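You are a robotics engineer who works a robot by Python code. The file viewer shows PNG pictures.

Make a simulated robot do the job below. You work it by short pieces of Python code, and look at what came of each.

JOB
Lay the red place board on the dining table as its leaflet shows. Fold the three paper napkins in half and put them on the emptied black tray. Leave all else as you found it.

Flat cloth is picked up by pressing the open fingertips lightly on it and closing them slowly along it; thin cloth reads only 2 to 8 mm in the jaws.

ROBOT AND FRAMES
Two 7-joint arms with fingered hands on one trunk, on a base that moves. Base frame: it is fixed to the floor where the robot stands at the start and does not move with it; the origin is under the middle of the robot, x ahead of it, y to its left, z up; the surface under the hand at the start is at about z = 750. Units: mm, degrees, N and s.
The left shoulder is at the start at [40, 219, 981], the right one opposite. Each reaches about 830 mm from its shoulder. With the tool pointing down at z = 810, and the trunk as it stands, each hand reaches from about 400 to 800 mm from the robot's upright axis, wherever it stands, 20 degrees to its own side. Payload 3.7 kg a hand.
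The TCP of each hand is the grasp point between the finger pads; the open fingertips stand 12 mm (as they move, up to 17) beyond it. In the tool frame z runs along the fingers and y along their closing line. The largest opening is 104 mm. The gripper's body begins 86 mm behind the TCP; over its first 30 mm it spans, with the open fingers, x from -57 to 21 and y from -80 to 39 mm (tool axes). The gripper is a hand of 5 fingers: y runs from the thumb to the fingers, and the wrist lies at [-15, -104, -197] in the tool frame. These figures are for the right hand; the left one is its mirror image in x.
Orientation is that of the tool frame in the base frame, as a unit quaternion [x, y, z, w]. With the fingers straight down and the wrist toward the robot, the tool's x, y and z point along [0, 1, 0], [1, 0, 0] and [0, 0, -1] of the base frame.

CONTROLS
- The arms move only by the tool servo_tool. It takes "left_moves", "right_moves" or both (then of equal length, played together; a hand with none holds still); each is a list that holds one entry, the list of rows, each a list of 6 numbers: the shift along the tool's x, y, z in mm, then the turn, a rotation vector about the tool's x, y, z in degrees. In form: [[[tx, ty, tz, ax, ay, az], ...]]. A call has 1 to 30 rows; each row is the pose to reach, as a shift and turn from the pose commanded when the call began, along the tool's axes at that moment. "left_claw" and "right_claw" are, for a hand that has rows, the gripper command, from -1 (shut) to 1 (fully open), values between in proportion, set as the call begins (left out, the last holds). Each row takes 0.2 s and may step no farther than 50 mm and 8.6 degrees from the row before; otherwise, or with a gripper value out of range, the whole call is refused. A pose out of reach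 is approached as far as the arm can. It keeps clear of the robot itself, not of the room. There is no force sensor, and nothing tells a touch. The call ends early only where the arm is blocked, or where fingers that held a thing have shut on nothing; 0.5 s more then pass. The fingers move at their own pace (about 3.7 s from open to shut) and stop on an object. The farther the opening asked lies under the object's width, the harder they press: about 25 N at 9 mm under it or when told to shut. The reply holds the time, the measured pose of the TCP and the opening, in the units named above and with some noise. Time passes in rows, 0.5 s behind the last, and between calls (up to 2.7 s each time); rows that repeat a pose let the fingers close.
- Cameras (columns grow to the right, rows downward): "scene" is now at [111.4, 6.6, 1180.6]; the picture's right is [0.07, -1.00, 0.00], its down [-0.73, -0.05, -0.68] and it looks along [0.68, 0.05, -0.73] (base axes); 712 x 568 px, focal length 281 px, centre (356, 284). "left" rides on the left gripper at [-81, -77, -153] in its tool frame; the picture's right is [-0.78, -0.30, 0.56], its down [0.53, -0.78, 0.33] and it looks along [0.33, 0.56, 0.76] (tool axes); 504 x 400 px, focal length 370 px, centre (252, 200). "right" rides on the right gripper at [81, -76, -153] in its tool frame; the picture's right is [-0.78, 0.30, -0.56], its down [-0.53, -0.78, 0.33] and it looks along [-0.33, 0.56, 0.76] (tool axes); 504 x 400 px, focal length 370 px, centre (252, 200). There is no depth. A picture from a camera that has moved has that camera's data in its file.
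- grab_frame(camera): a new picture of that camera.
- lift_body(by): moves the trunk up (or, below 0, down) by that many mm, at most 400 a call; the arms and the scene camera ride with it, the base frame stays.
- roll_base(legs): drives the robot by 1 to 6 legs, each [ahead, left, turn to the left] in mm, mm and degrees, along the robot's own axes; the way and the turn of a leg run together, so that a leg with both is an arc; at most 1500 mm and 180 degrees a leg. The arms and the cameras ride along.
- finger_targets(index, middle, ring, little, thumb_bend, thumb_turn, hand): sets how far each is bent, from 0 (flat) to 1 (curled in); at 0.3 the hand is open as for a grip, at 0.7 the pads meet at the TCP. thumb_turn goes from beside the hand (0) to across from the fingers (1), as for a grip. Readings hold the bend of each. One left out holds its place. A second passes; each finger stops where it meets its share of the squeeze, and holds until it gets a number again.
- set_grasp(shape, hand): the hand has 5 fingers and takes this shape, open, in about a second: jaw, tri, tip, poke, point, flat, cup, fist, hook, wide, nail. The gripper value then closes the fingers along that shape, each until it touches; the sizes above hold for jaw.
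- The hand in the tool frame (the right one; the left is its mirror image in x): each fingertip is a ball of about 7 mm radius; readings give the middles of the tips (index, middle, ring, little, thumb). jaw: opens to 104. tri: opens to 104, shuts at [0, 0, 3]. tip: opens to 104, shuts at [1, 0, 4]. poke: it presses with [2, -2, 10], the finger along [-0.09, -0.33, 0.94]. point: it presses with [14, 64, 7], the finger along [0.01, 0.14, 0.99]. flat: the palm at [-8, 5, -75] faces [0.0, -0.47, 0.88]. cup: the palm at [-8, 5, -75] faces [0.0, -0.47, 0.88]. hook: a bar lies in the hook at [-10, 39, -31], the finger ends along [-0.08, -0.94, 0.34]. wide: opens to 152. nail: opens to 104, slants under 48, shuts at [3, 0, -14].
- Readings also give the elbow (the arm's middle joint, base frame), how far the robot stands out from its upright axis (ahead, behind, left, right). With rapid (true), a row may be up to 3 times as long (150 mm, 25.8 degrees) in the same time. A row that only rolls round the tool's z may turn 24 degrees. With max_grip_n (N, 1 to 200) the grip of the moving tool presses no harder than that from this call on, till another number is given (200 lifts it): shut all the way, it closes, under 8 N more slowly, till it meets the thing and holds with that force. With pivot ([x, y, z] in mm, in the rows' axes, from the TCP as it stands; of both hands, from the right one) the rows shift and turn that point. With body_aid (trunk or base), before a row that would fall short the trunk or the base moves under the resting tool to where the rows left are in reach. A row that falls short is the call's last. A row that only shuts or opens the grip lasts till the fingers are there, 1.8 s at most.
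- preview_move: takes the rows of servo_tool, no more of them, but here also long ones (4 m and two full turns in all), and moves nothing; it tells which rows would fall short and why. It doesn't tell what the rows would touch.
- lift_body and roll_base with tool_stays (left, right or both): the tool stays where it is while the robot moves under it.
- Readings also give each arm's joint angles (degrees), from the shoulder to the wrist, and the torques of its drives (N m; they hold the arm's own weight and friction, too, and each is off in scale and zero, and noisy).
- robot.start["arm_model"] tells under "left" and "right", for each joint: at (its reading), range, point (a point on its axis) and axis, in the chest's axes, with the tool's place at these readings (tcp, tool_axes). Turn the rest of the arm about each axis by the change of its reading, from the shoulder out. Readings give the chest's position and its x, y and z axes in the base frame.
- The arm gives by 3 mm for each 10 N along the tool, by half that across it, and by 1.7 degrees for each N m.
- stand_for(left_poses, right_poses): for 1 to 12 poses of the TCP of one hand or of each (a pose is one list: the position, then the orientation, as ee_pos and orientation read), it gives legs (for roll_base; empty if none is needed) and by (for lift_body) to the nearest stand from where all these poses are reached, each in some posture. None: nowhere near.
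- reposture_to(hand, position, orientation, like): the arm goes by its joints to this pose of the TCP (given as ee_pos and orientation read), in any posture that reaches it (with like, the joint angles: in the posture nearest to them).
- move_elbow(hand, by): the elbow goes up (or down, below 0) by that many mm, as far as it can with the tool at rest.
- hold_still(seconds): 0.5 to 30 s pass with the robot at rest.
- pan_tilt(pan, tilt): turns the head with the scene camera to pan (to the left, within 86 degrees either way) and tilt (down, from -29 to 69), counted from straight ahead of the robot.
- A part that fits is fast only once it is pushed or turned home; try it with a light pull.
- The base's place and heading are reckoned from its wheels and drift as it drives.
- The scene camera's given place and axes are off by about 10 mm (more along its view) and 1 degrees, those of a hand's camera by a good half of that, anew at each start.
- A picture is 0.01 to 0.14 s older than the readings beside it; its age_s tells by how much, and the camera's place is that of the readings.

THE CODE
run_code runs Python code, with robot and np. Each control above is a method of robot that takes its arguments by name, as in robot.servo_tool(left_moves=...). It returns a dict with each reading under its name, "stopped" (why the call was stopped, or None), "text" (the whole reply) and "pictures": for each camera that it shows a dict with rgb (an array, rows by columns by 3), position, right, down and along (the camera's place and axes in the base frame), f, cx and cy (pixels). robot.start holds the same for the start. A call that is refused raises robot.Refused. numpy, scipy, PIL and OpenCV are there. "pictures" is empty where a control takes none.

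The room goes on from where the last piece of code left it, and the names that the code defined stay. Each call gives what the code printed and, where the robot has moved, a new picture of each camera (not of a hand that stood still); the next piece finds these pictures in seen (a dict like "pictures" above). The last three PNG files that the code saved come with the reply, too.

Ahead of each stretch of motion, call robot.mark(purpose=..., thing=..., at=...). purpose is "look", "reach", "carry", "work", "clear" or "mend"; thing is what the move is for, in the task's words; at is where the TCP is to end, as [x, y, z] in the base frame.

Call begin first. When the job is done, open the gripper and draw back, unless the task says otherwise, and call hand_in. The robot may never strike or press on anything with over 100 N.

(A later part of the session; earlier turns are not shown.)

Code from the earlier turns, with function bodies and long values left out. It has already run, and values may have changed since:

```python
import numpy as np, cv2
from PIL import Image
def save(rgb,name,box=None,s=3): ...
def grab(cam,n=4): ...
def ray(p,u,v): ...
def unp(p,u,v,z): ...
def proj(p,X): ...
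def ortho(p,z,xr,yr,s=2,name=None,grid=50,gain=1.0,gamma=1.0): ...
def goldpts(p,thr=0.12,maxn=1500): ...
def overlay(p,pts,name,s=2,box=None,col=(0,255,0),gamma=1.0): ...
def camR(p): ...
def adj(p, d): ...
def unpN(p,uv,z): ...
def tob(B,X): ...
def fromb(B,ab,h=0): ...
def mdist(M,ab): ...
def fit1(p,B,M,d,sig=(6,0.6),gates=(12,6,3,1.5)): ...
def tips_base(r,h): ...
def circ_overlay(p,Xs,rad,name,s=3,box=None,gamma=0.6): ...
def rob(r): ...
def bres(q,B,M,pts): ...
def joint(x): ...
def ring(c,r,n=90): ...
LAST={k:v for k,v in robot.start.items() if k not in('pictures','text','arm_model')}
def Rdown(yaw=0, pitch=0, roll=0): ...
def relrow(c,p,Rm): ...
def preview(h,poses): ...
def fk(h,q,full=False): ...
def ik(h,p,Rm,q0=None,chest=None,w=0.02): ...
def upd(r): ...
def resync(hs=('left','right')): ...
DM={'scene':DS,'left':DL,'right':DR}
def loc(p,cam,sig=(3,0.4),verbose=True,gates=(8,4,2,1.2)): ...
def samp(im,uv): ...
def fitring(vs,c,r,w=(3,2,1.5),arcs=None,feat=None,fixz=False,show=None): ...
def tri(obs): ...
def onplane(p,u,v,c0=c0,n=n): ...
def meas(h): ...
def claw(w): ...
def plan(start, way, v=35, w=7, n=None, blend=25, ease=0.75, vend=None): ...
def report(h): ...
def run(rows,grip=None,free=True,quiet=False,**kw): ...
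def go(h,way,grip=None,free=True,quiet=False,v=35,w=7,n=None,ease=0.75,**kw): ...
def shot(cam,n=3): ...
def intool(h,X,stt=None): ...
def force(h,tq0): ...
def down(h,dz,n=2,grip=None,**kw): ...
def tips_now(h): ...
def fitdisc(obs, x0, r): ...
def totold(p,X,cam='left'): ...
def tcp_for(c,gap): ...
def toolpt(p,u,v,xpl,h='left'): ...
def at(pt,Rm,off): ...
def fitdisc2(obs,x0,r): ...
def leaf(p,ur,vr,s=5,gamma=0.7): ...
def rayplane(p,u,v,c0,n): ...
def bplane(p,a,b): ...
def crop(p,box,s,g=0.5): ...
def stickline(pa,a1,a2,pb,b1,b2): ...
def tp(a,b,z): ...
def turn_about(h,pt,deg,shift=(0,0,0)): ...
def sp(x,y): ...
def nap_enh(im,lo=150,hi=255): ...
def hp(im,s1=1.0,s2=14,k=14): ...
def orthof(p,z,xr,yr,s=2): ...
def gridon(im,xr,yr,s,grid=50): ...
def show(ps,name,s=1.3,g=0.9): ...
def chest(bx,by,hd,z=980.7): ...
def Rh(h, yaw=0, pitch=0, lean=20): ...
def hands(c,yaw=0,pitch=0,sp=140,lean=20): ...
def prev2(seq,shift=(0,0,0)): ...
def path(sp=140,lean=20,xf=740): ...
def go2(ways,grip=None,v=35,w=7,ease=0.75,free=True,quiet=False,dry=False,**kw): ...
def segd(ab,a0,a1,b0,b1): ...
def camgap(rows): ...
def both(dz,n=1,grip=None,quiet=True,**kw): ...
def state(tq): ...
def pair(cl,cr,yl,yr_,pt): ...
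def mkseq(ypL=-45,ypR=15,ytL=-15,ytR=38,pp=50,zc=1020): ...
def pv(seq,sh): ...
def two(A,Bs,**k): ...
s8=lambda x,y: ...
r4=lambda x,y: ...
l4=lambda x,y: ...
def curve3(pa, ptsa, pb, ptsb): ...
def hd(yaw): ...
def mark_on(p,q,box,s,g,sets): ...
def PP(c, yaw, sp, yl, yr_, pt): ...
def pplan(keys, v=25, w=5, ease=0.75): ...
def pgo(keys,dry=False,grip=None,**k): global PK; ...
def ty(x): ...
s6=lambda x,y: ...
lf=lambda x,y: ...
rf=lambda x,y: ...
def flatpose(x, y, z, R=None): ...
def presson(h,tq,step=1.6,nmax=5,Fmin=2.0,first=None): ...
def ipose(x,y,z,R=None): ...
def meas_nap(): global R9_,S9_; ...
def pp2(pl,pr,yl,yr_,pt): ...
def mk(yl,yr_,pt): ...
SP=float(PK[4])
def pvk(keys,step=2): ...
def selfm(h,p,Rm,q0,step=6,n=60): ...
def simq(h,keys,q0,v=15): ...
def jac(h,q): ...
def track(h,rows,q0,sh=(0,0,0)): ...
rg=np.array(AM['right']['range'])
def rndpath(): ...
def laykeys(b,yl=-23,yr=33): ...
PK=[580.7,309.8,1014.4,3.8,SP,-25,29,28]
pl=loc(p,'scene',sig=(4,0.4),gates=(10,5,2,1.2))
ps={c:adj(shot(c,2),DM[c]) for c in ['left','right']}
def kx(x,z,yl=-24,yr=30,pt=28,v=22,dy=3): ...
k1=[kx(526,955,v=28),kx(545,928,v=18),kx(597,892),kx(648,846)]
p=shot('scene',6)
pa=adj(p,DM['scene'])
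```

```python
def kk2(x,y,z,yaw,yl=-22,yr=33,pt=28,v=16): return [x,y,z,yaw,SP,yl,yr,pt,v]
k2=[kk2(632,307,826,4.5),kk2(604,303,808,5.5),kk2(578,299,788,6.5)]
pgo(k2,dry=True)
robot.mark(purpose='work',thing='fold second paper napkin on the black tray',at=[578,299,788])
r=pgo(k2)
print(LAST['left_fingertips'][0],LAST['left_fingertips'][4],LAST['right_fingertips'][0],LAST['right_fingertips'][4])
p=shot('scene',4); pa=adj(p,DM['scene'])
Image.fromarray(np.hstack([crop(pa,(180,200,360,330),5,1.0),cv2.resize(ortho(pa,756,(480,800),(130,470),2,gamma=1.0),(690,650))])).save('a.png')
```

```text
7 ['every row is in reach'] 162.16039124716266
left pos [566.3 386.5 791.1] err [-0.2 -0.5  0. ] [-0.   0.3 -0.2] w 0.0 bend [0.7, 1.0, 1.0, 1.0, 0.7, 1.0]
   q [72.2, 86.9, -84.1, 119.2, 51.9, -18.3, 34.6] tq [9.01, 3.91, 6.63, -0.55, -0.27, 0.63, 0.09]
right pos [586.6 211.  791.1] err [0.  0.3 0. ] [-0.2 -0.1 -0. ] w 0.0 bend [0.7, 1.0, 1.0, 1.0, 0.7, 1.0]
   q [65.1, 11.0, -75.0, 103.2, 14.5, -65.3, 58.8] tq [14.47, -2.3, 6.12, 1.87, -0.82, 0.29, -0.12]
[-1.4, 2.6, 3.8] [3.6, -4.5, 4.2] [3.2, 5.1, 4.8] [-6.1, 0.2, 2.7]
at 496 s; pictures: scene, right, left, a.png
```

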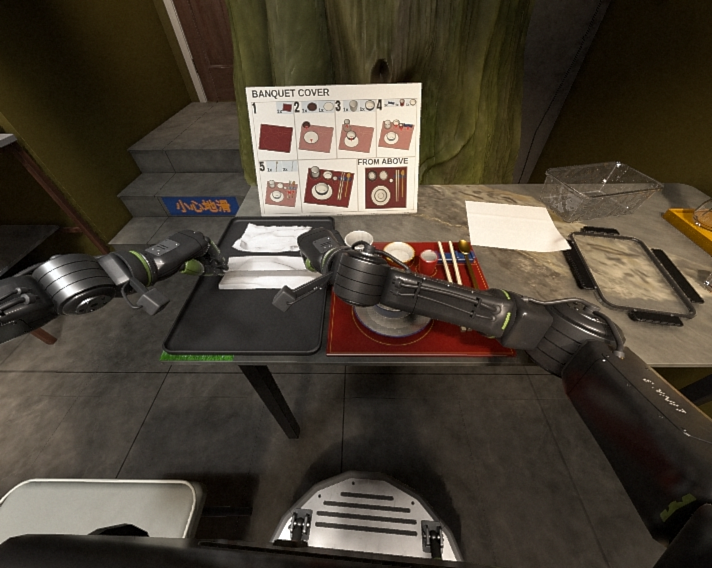

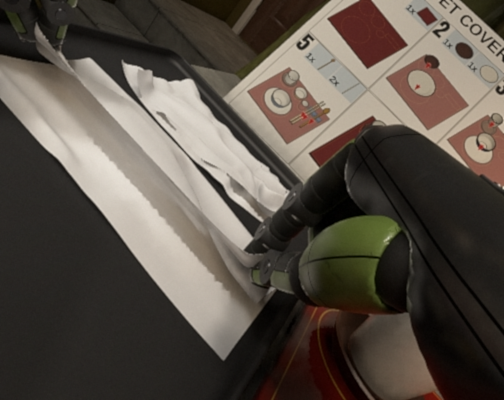

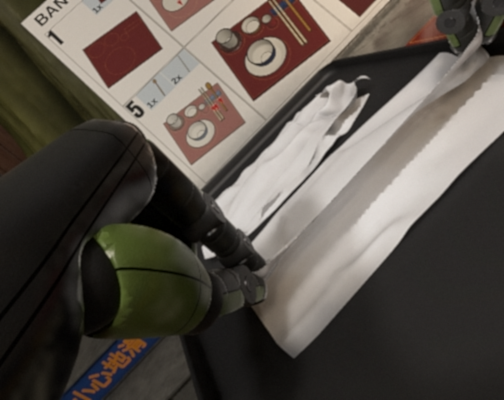

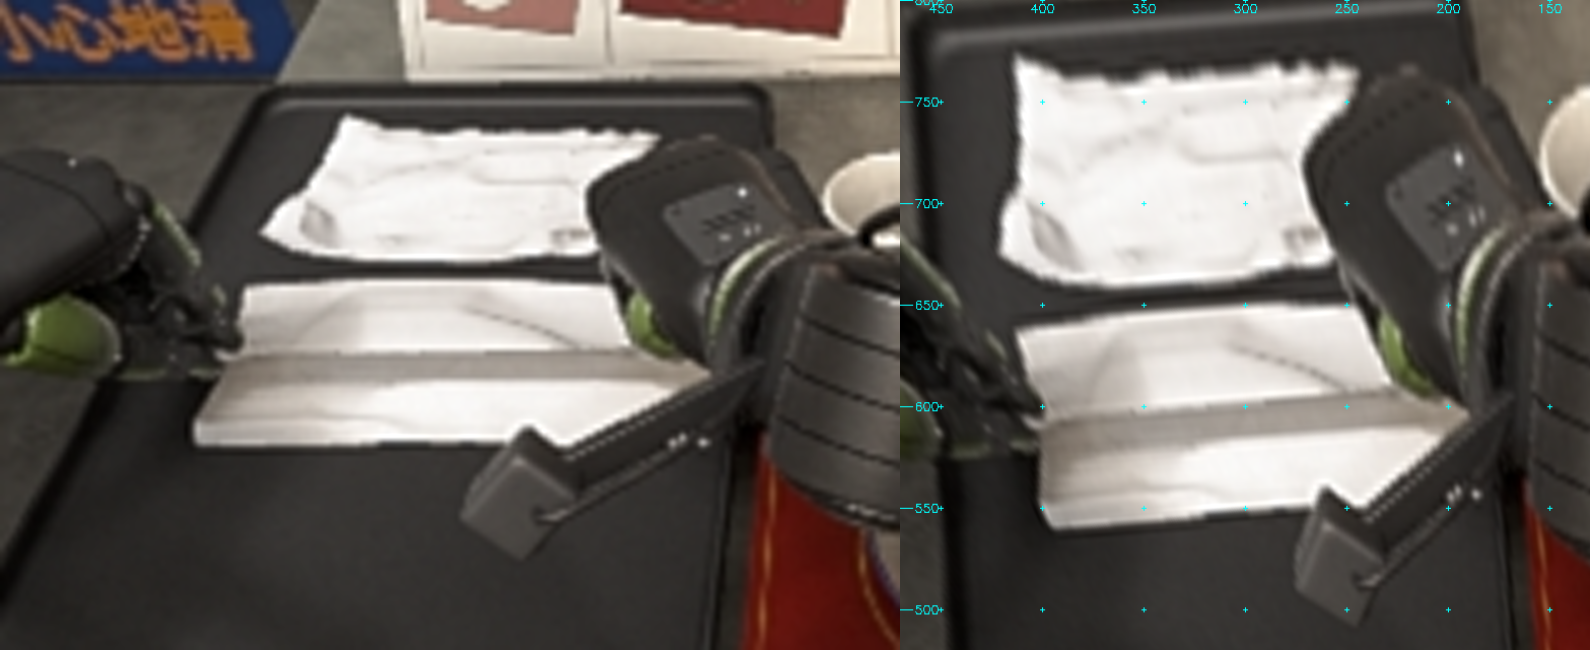

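```python
ps={c:adj(shot(c,4),DM[c]) for c in ['left','right']}; ps['scene']=pa
print('lower L',unp(ps['left'],294,357,757).round(1),unp(pa,219,288.7,757).round(1),'lower R',unp(ps['right'],223,360,757).round(1))
print(tips_base(LAST,'left')[[0,4]].round(1),tips_base(LAST,'right')[[0,4]].round(1))
A=np.hstack([crop(ps['left'],(200,200,360,370),5,0.7),crop(ps['right'],(180,200,340,370),5,0.7)])
Bm=np.hstack([crop(ps['left'],(404,0,504,100),8,0.7),crop(ps['right'],(0,0,100,100),8,0.7)])
Image.fromarray(np.vstack([A,Bm])).save('a.png')
```

```text
lower L [542.2 396.9 757. ] [540.  395.4 757. ] lower R [561.  185.5 757. ]
[[569.5 383.7 789. ]
 [565.8 390.6 785.3]] [[590.5 217.4 789.2]
 [591.1 206.7 788.8]]
at 496 s; pictures: a.png
```

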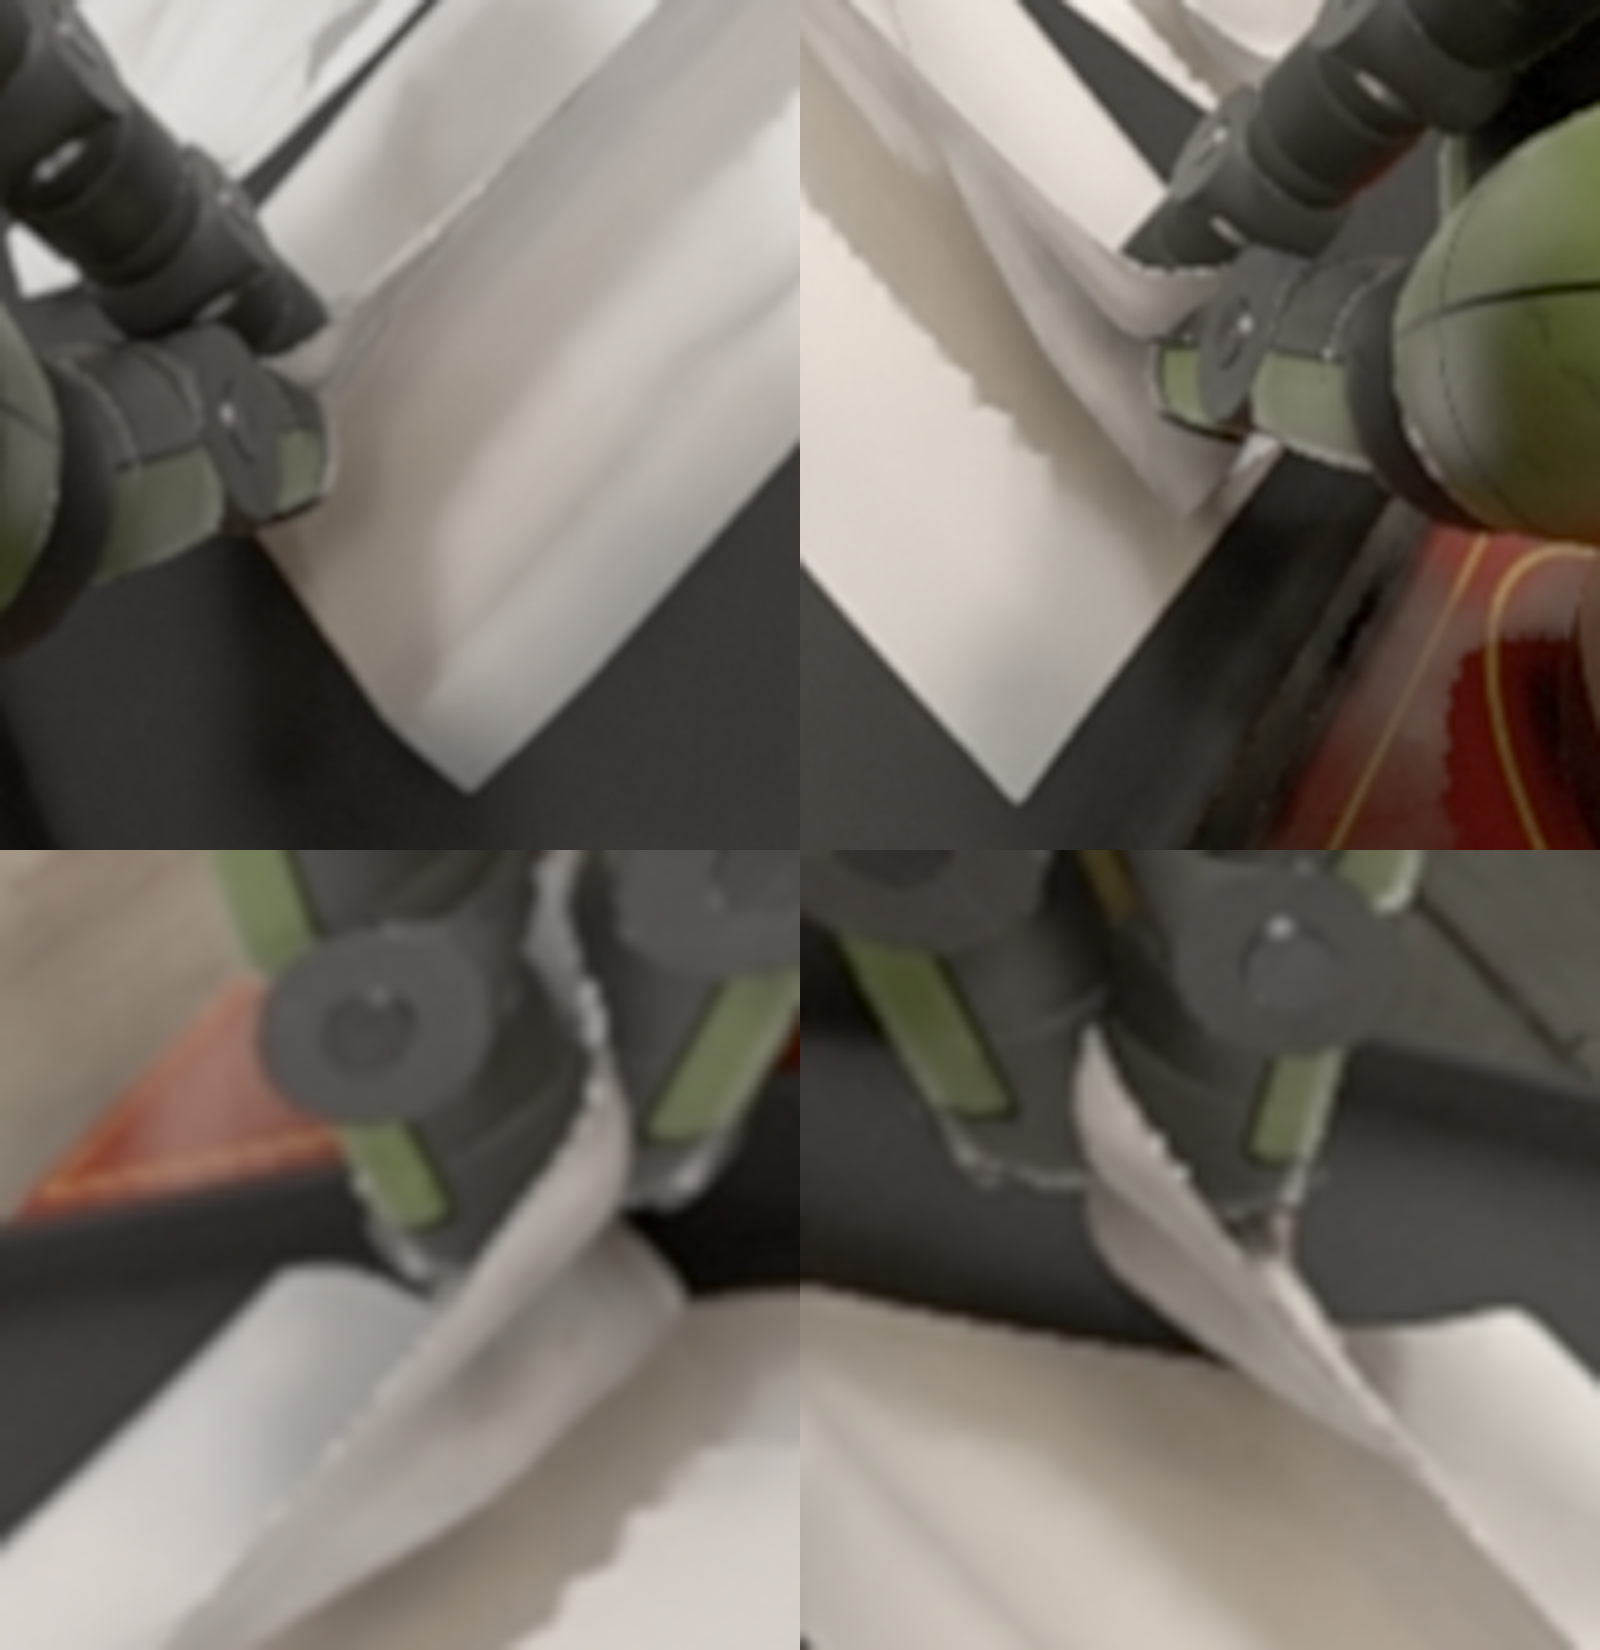

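```python
k3=[kk2(566,297,778,6.5,v=10),kk2(558.5,295.5,771,6.5,v=8)]
pgo(k3,dry=True)
robot.mark(purpose='work',thing='fold second paper napkin on the black tray',at=[558,295,771])
r=pgo(k3)
p=shot('scene',4); pa=adj(p,DM['scene']); ps={c:adj(shot(c,3),DM[c]) for c in ['left','right']}; ps['scene']=pa
Image.fromarray(np.hstack([crop(pa,(180,200,360,330),5,1.0),cv2.resize(ortho(pa,756,(480,800),(130,470),2,gamma=1.0),(690,650))])).save('a.png')
Image.fromarray(np.hstack([crop(ps[c],(0,0,504,400),1.8,0.7) for c in ['left','right']])).save('b.png')
```

```text
5 ['every row is in reach'] 164.53736596334244
left pos [546.5 381.8 774.7] err [-0.5 -1.7  0.6] [-0.1  0.2 -0.1] w 0.0 bend [0.7, 1.0, 1.0, 1.0, 0.7, 1.0]
   q [69.0, 89.0, -85.1, 122.6, 38.3, -16.5, 46.5] tq [8.12, 4.54, 6.32, -0.11, -0.49, 0.4, 0.14]
right pos [566.8 205.5 774.5] err [-0.3 -1.7  0.4] [-0.3 -0.1  0.1] w 0.0 bend [0.7, 1.0, 1.0, 1.0, 0.7, 1.0]
   q [62.1, 12.3, -76.2, 107.1, 10.9, -66.9, 60.4] tq [12.91, -1.4, 6.24, 2.62, -0.87, 0.25, -0.12]
at 499 s; pictures: scene, right, left, a.png, b.png
```

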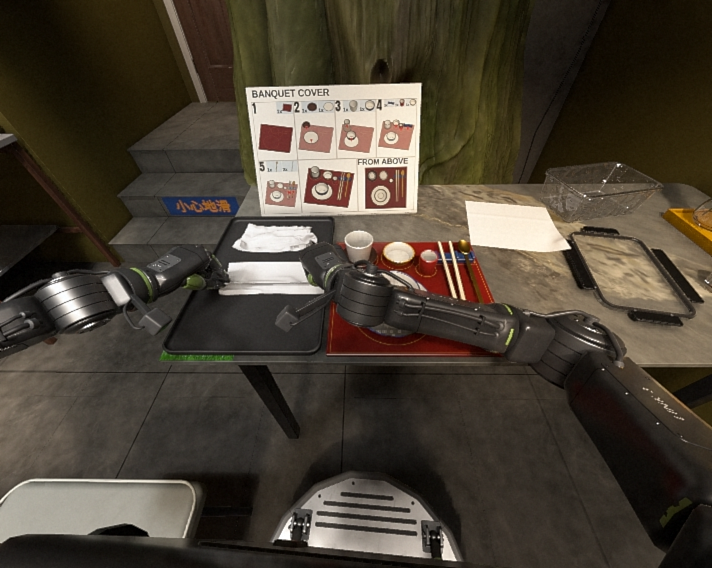

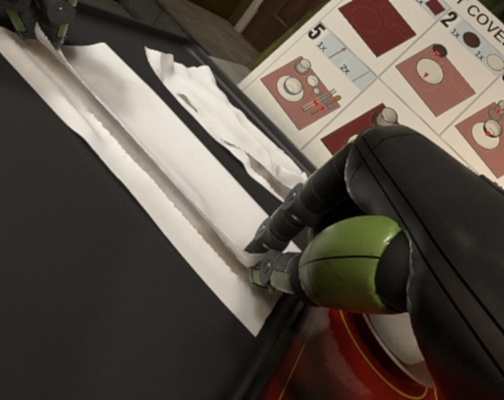

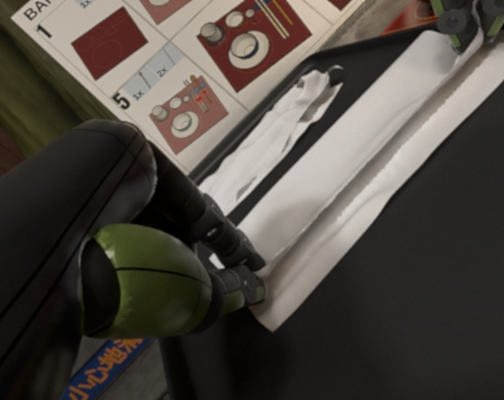

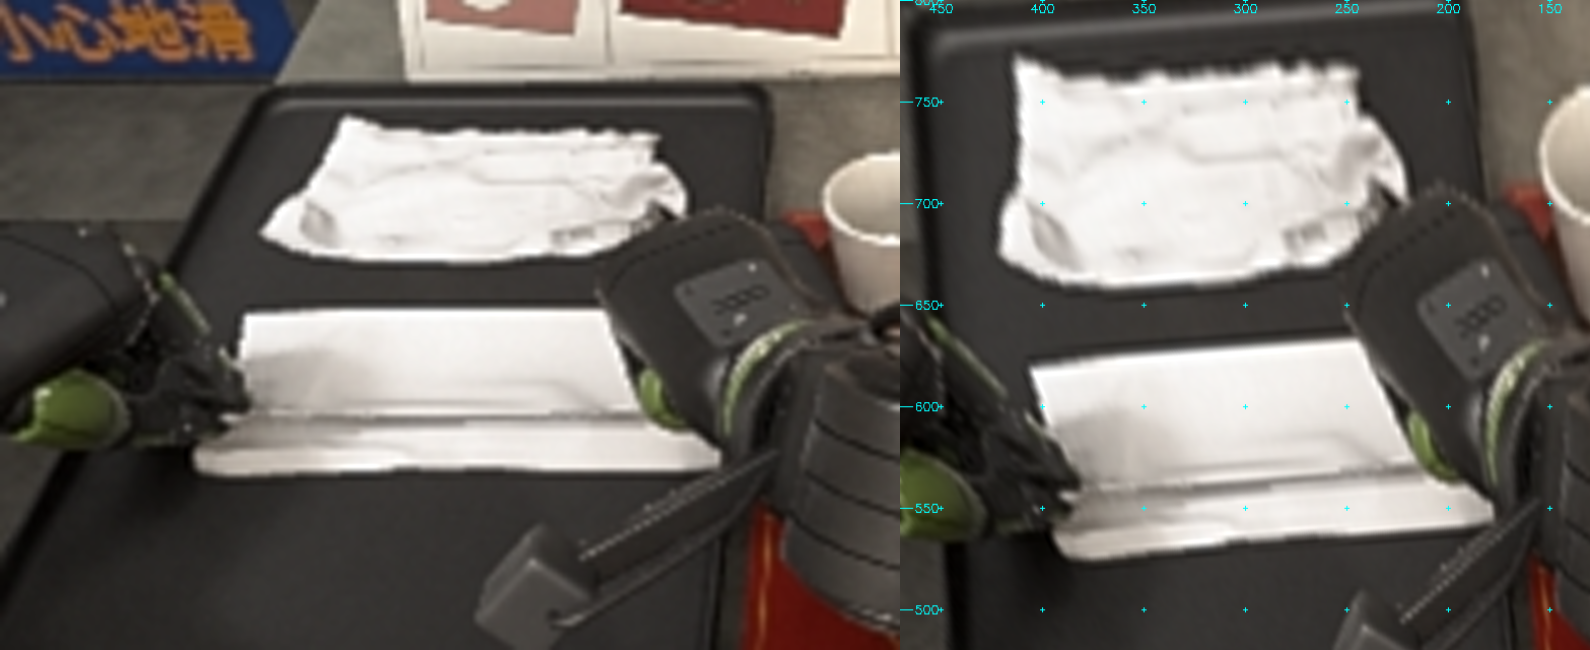

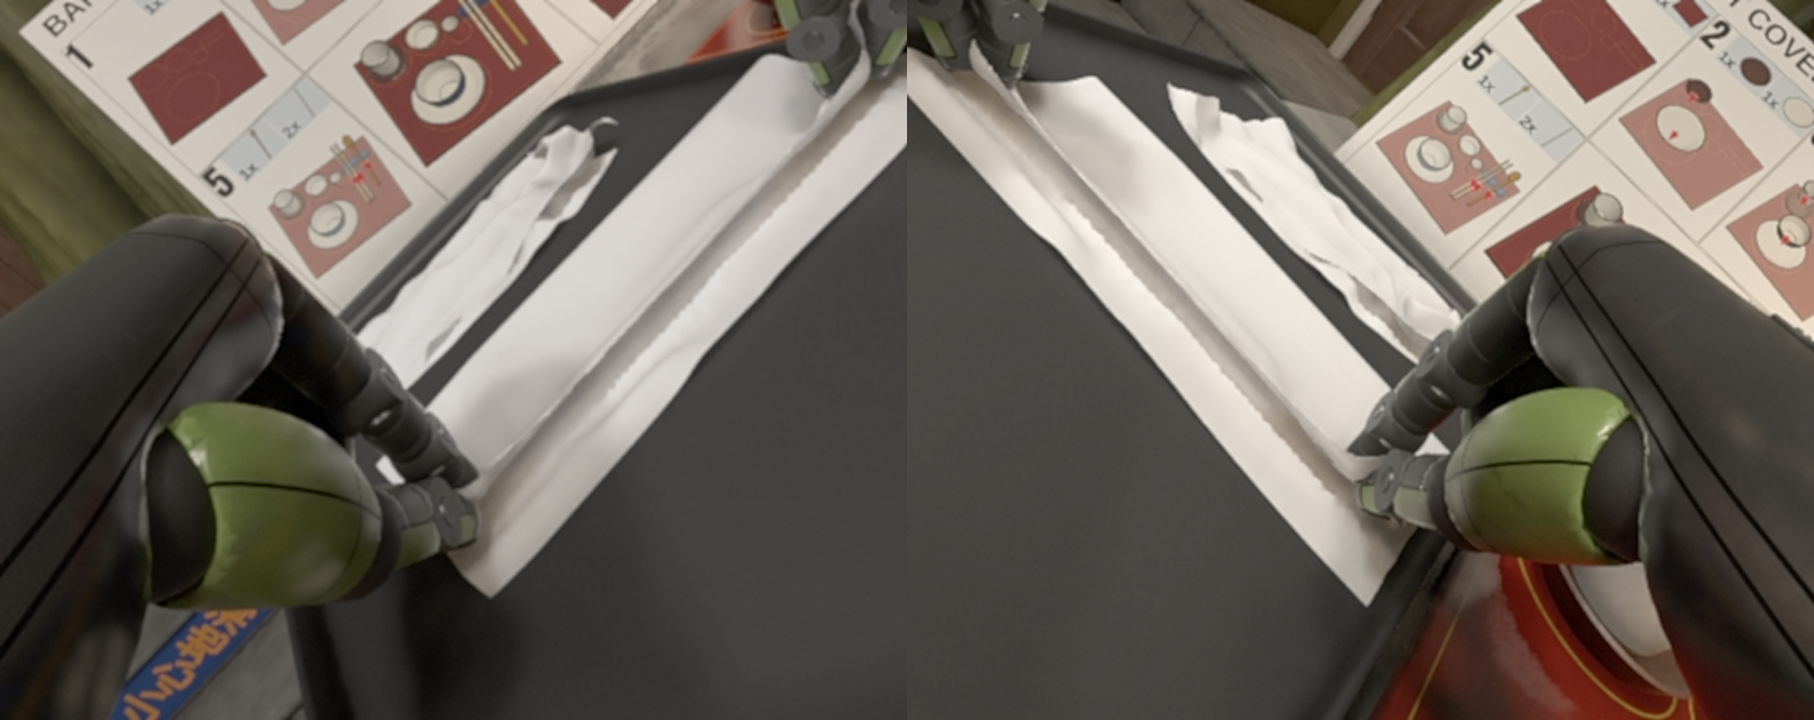

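```python
def onplane(p,u,v,P0,n):
    o,d=ray(p,u,v); t=(np.array(P0)-o)@n/(d@n); return o+t*d
n=np.array([-np.sin(np.radians(6)),np.cos(np.radians(6)),0])
E=np.array([onplane(pa,u,v,[538,397,756],n) for u,v in [(218,290),(217.2,287),(221.5,279),(224,270),(224.5,262),(223.5,250),(221,239),(219.2,231),(221.5,227)]]); print(E.round(0),np.linalg.norm(np.diff(E,axis=0),axis=1).sum())
print('fold L',tri([(pa,229,263),(ps['right'],103,42)]))
print('lower L',unp(ps['left'],273,332,757).round(1),'lower R',unp(ps['right'],256,336,757).round(1))
A=np.hstack([crop(ps['left'],(384,0,504,120),7,0.8),crop(ps['right'],(0,0,120,120),7,0.8)])
Bm=np.hstack([crop(ps['left'],(190,220,310,340),7,0.8),crop(ps['right'],(200,220,320,340),7,0.8)])
Image.fromarray(np.vstack([A,Bm])).save('a.png')
```

```text
[[537. 397. 756.]
 [540. 397. 762.]
 [565. 400. 759.]
 [588. 402. 764.]
 [603. 404. 773.]
 [619. 406. 793.]
 [628. 407. 816.]
 [635. 407. 832.]
 [650. 409. 831.]] 156.4020514500197
fold L (array([609.64796323, 397.7666013 , 765.93758529]), [array([ 0.6, -0.5]), array([-2.3, -0.7])])
lower L [526.  390.1 757. ] lower R [550.6 178.2 757. ]
at 499 s; pictures: a.png
```

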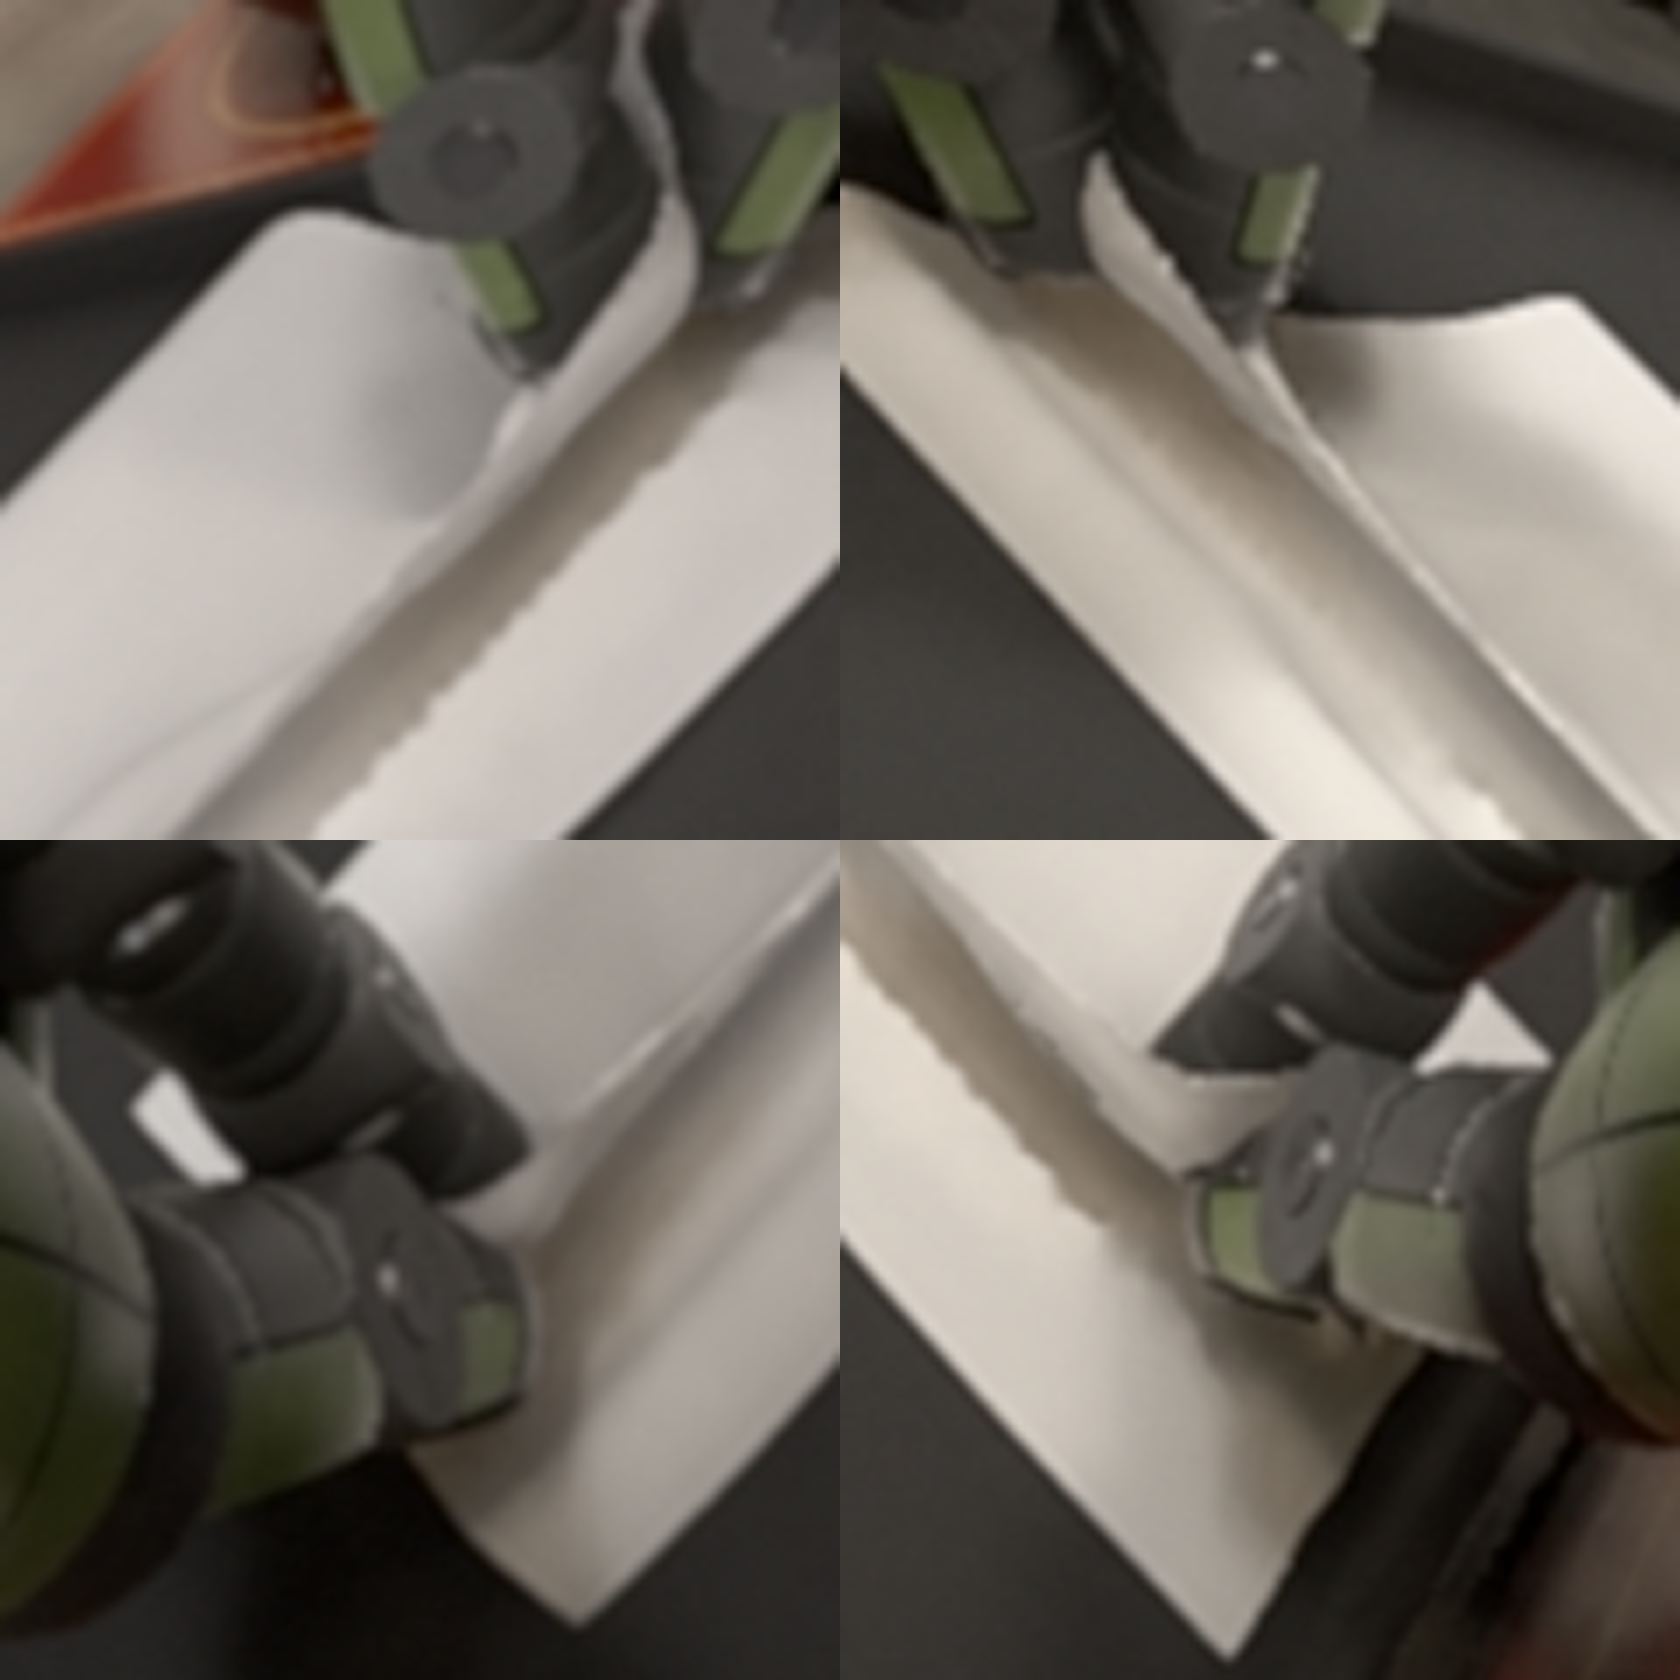

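```python
k4=[kk2(572,297,795,6,v=15),kk2(578,299,850,5,yr=31,v=22),kk2(535,296,918,4,yl=-24,yr=30,v=22)]
pgo(k4,dry=True)
robot.mark(purpose='mend',thing='second paper napkin: free its tucked lower edge',at=[535,296,918])
r=pgo(k4)
print(LAST['left_fingertips'][0],LAST['left_fingertips'][4],LAST['right_fingertips'][0],LAST['right_fingertips'][4])
p=shot('scene',4); pa=adj(p,DM['scene']); ps={c:adj(shot(c,3),DM[c]) for c in ['left','right']}; ps['scene']=pa
Image.fromarray(crop(pa,(160,180,360,330),7,1.2)).save('a.png')
```

```text
10 ['every row is in reach'] 158.948732414458
left pos [526.6 382.5 921.7] err [-0.8 -1.9  0.6] [-0.2  0.   0.2] w 0.0 bend [0.7, 1.0, 1.0, 1.0, 0.7, 1.0]
   q [83.8, 93.3, -69.4, 125.7, 84.9, -37.5, 15.1] tq [7.4, 1.66, 6.42, -1.94, -0.48, 0.81, 0.12]
right pos [538.8 206.2 921.1] err [-0.9 -1.2  0. ] [-0.2 -0.2  0.1] w 0.0 bend [0.7, 1.0, 1.0, 1.0, 0.7, 1.0]
   q [77.5, 6.3, -65.4, 112.7, 26.3, -87.0, 59.4] tq [13.67, -1.78, 6.02, 0.54, -0.94, 0.34, -0.15]
[-1.4, 2.6, 3.8] [3.6, -4.5, 4.2] [3.2, 5.1, 4.8] [-6.1, 0.2, 2.7]
at 501 s; pictures: scene, right, left, a.png
```

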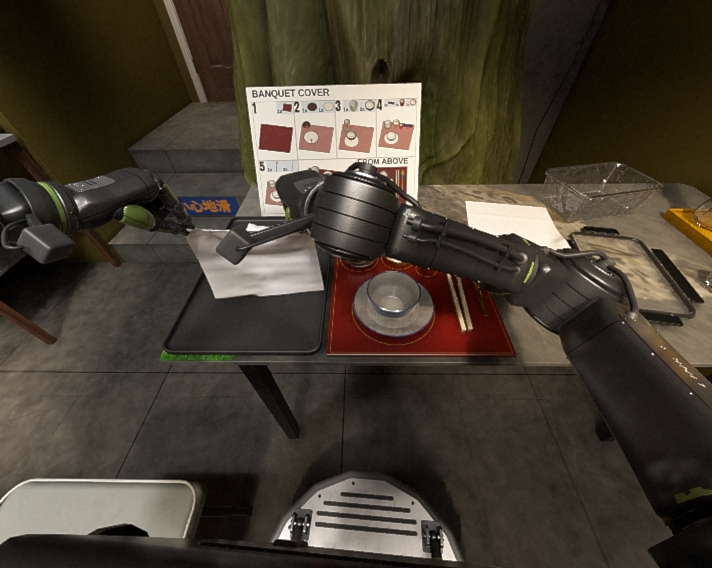

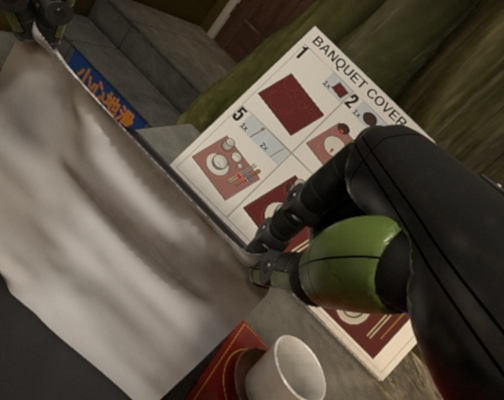

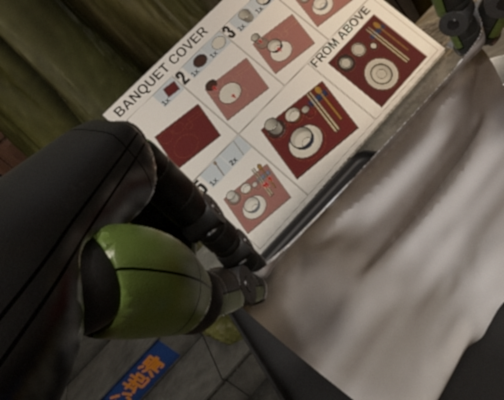

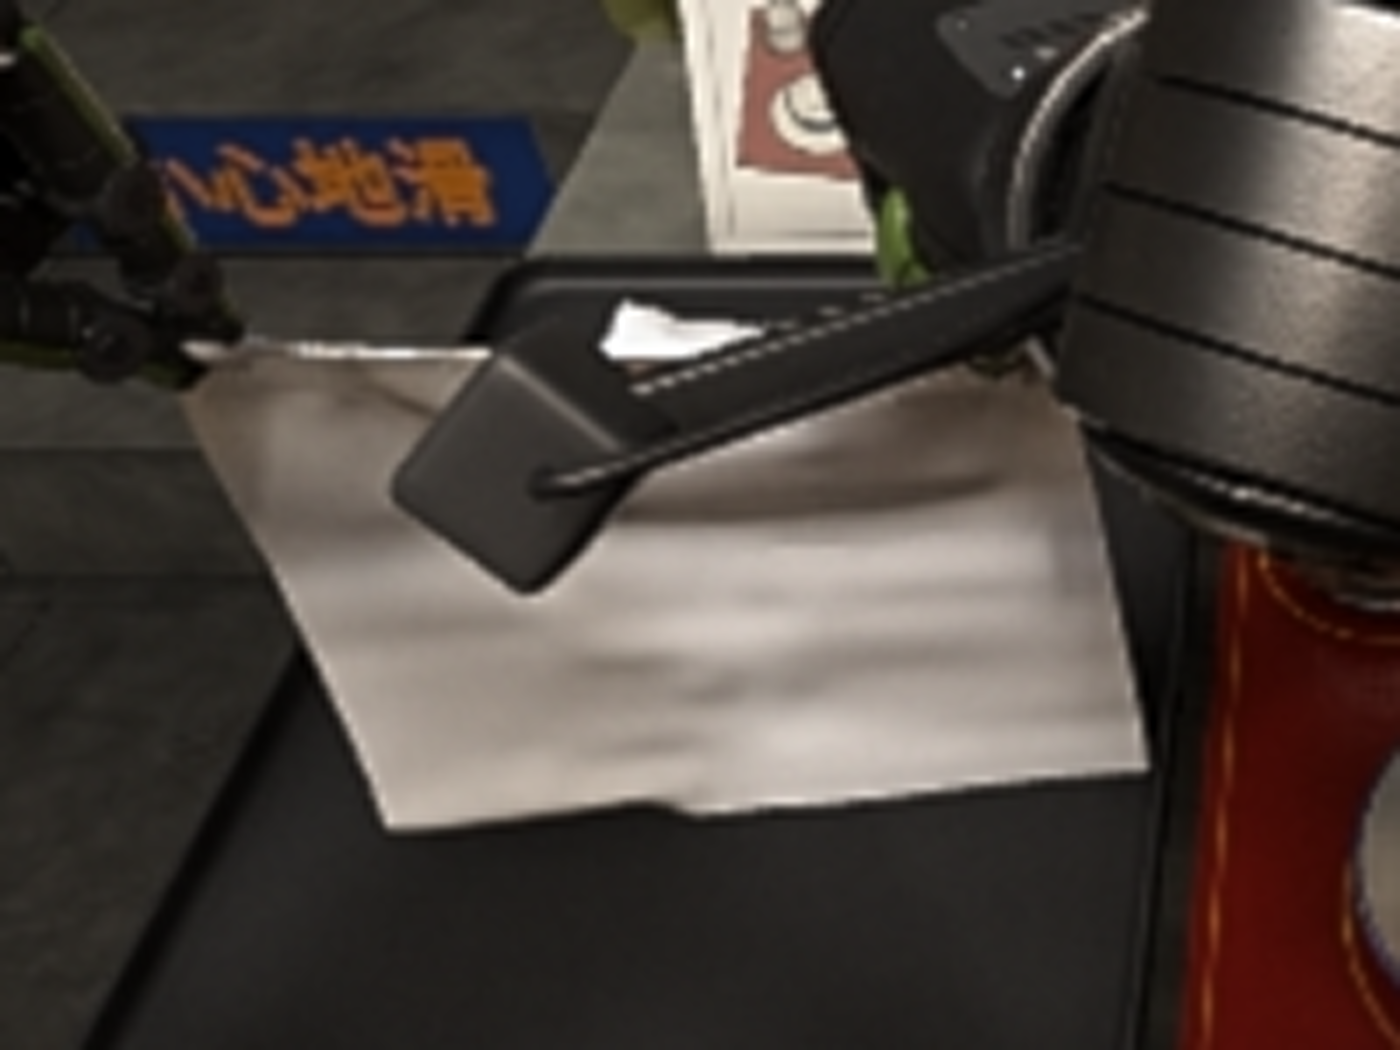

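```python
k5=[kk2(490,296,900,3.6,yl=-26,yr=30,v=20),kk2(455,295,865,3.6,yl=-28,yr=30,v=20)]
k6=[kk2(475,297,915,3.6,yl=-26,yr=30,v=22),kk2(500,299,965,3.6,yl=-24,yr=30,v=22)]
for h in ['left','right']:
    Q=track(h,pplan([PK]+k5+k6,v=18)[h],LAST[h+'_joint angles']); print(np.minimum(Q-rg[:,0],rg[:,1]-Q).min(0).round(0))
pgo(k5+k6,dry=True)
```

```text
[ 84.  38.  69.   8.  68.  70. 159.]
[ 88.  25.  74.  19. 133.  18. 104.]
12 ['every row is in reach'] 161.47816578880858
at 501 s; pictures: scene
```

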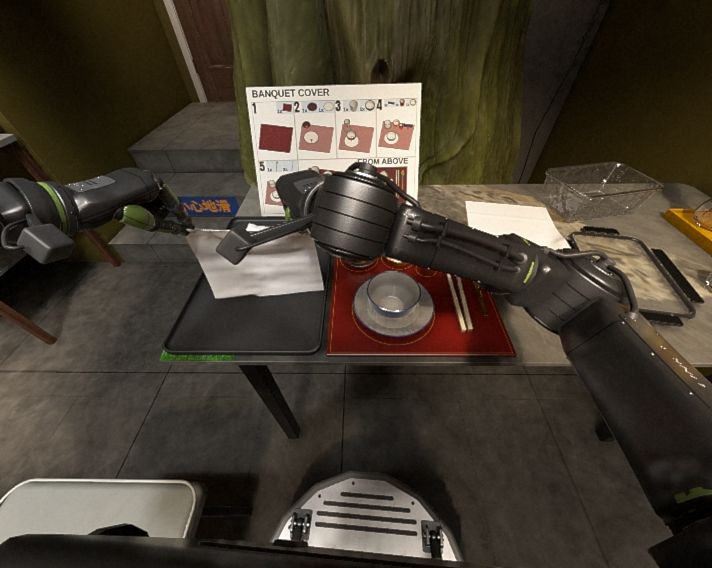

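```python
robot.mark(purpose='mend',thing='second paper napkin: free its tucked lower edge',at=[455,295,865])
r=pgo(k5)
p=shot('scene',4); pa=adj(p,DM['scene']); ps={c:adj(shot(c,3),DM[c]) for c in ['left','right']}; ps['scene']=pa
Image.fromarray(crop(pa,(160,200,360,350),7,1.2)).save('a.png')
```

```text
left pos [447.5 381.6 869.5] err [-0.5 -2.   1.4] [-0.1 -0.2 -0. ] w 0.0 bend [0.7, 1.0, 1.0, 1.0, 0.7, 1.0]
   q [82.8, 110.2, -80.8, 137.3, 95.4, -24.7, -2.3] tq [2.75, 1.69, 5.39, -1.68, -0.2, 1.07, 0.11]
right pos [459.6 205.1 868.4] err [ 0.5 -1.3  0.3] [-0.2 -0.2  0.1] w 0.0 bend [0.7, 1.0, 1.0, 1.0, 0.7, 1.0]
   q [71.9, 4.6, -74.3, 126.4, 16.9, -97.5, 69.2] tq [12.18, -2.31, 5.81, 0.99, -0.87, 0.16, -0.12]
at 504 s; pictures: scene, right, left, a.png
```

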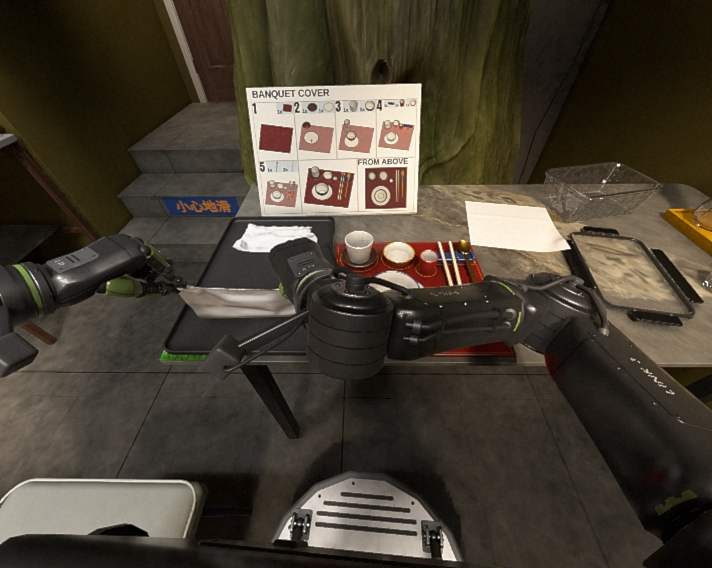

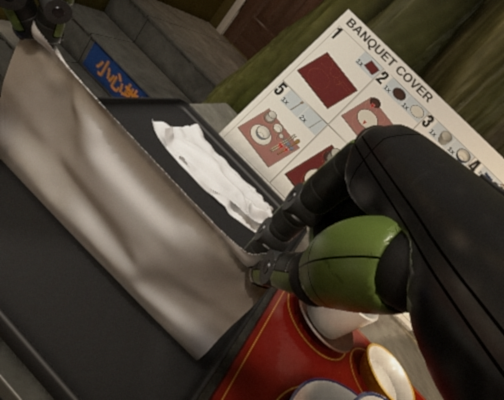

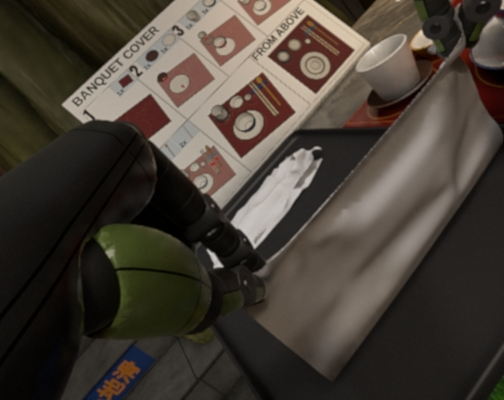

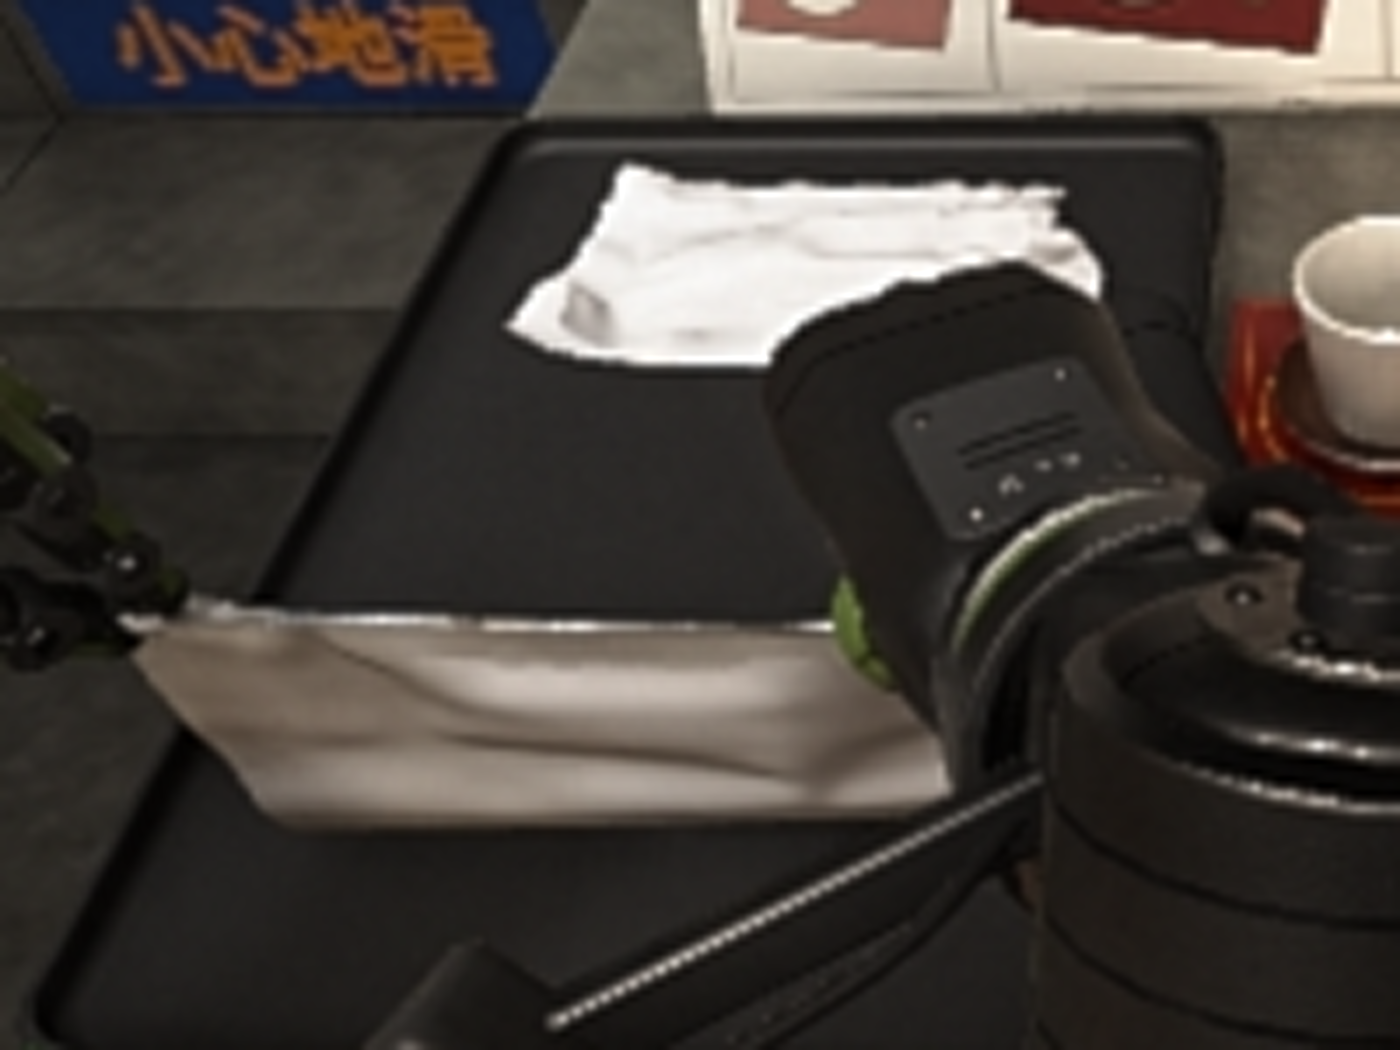

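```python
robot.mark(purpose='mend',thing='second paper napkin: free its tucked lower edge',at=[480,297,958])
r=pgo([kk2(468,296,915,3.6,yl=-26,yr=30,v=22),kk2(480,298,958,3.6,yl=-25,yr=30,v=22)])
p=shot('scene',4); pa=adj(p,DM['scene']); ps={c:adj(shot(c,3),DM[c]) for c in ['left','right']}; ps['scene']=pa
Image.fromarray(crop(pa,(130,170,360,350),6,1.0)).save('a.png')
```

```text
left pos [471.8 383.9 962. ] err [-1.2 -2.6  0.9] [ 0.1  0.1 -0.1] w 0.0 bend [0.7, 1.0, 1.0, 1.0, 0.7, 1.0]
   q [88.3, 101.0, -63.1, 130.9, 97.5, -44.3, 10.1] tq [4.38, 0.55, 5.69, -2.87, -0.48, 0.94, 0.21]
right pos [484.4 208.5 961.5] err [ 0.3 -0.9  0.4] [-0.1 -0.2  0.1] w 0.0 bend [0.7, 1.0, 1.0, 1.0, 0.7, 1.0]
   q [88.1, 4.5, -66.5, 118.6, 34.5, -95.2, 68.8] tq [12.48, -0.59, 6.03, 0.07, -1.08, 0.05, -0.08]
at 506 s; pictures: scene, right, left, a.png
```

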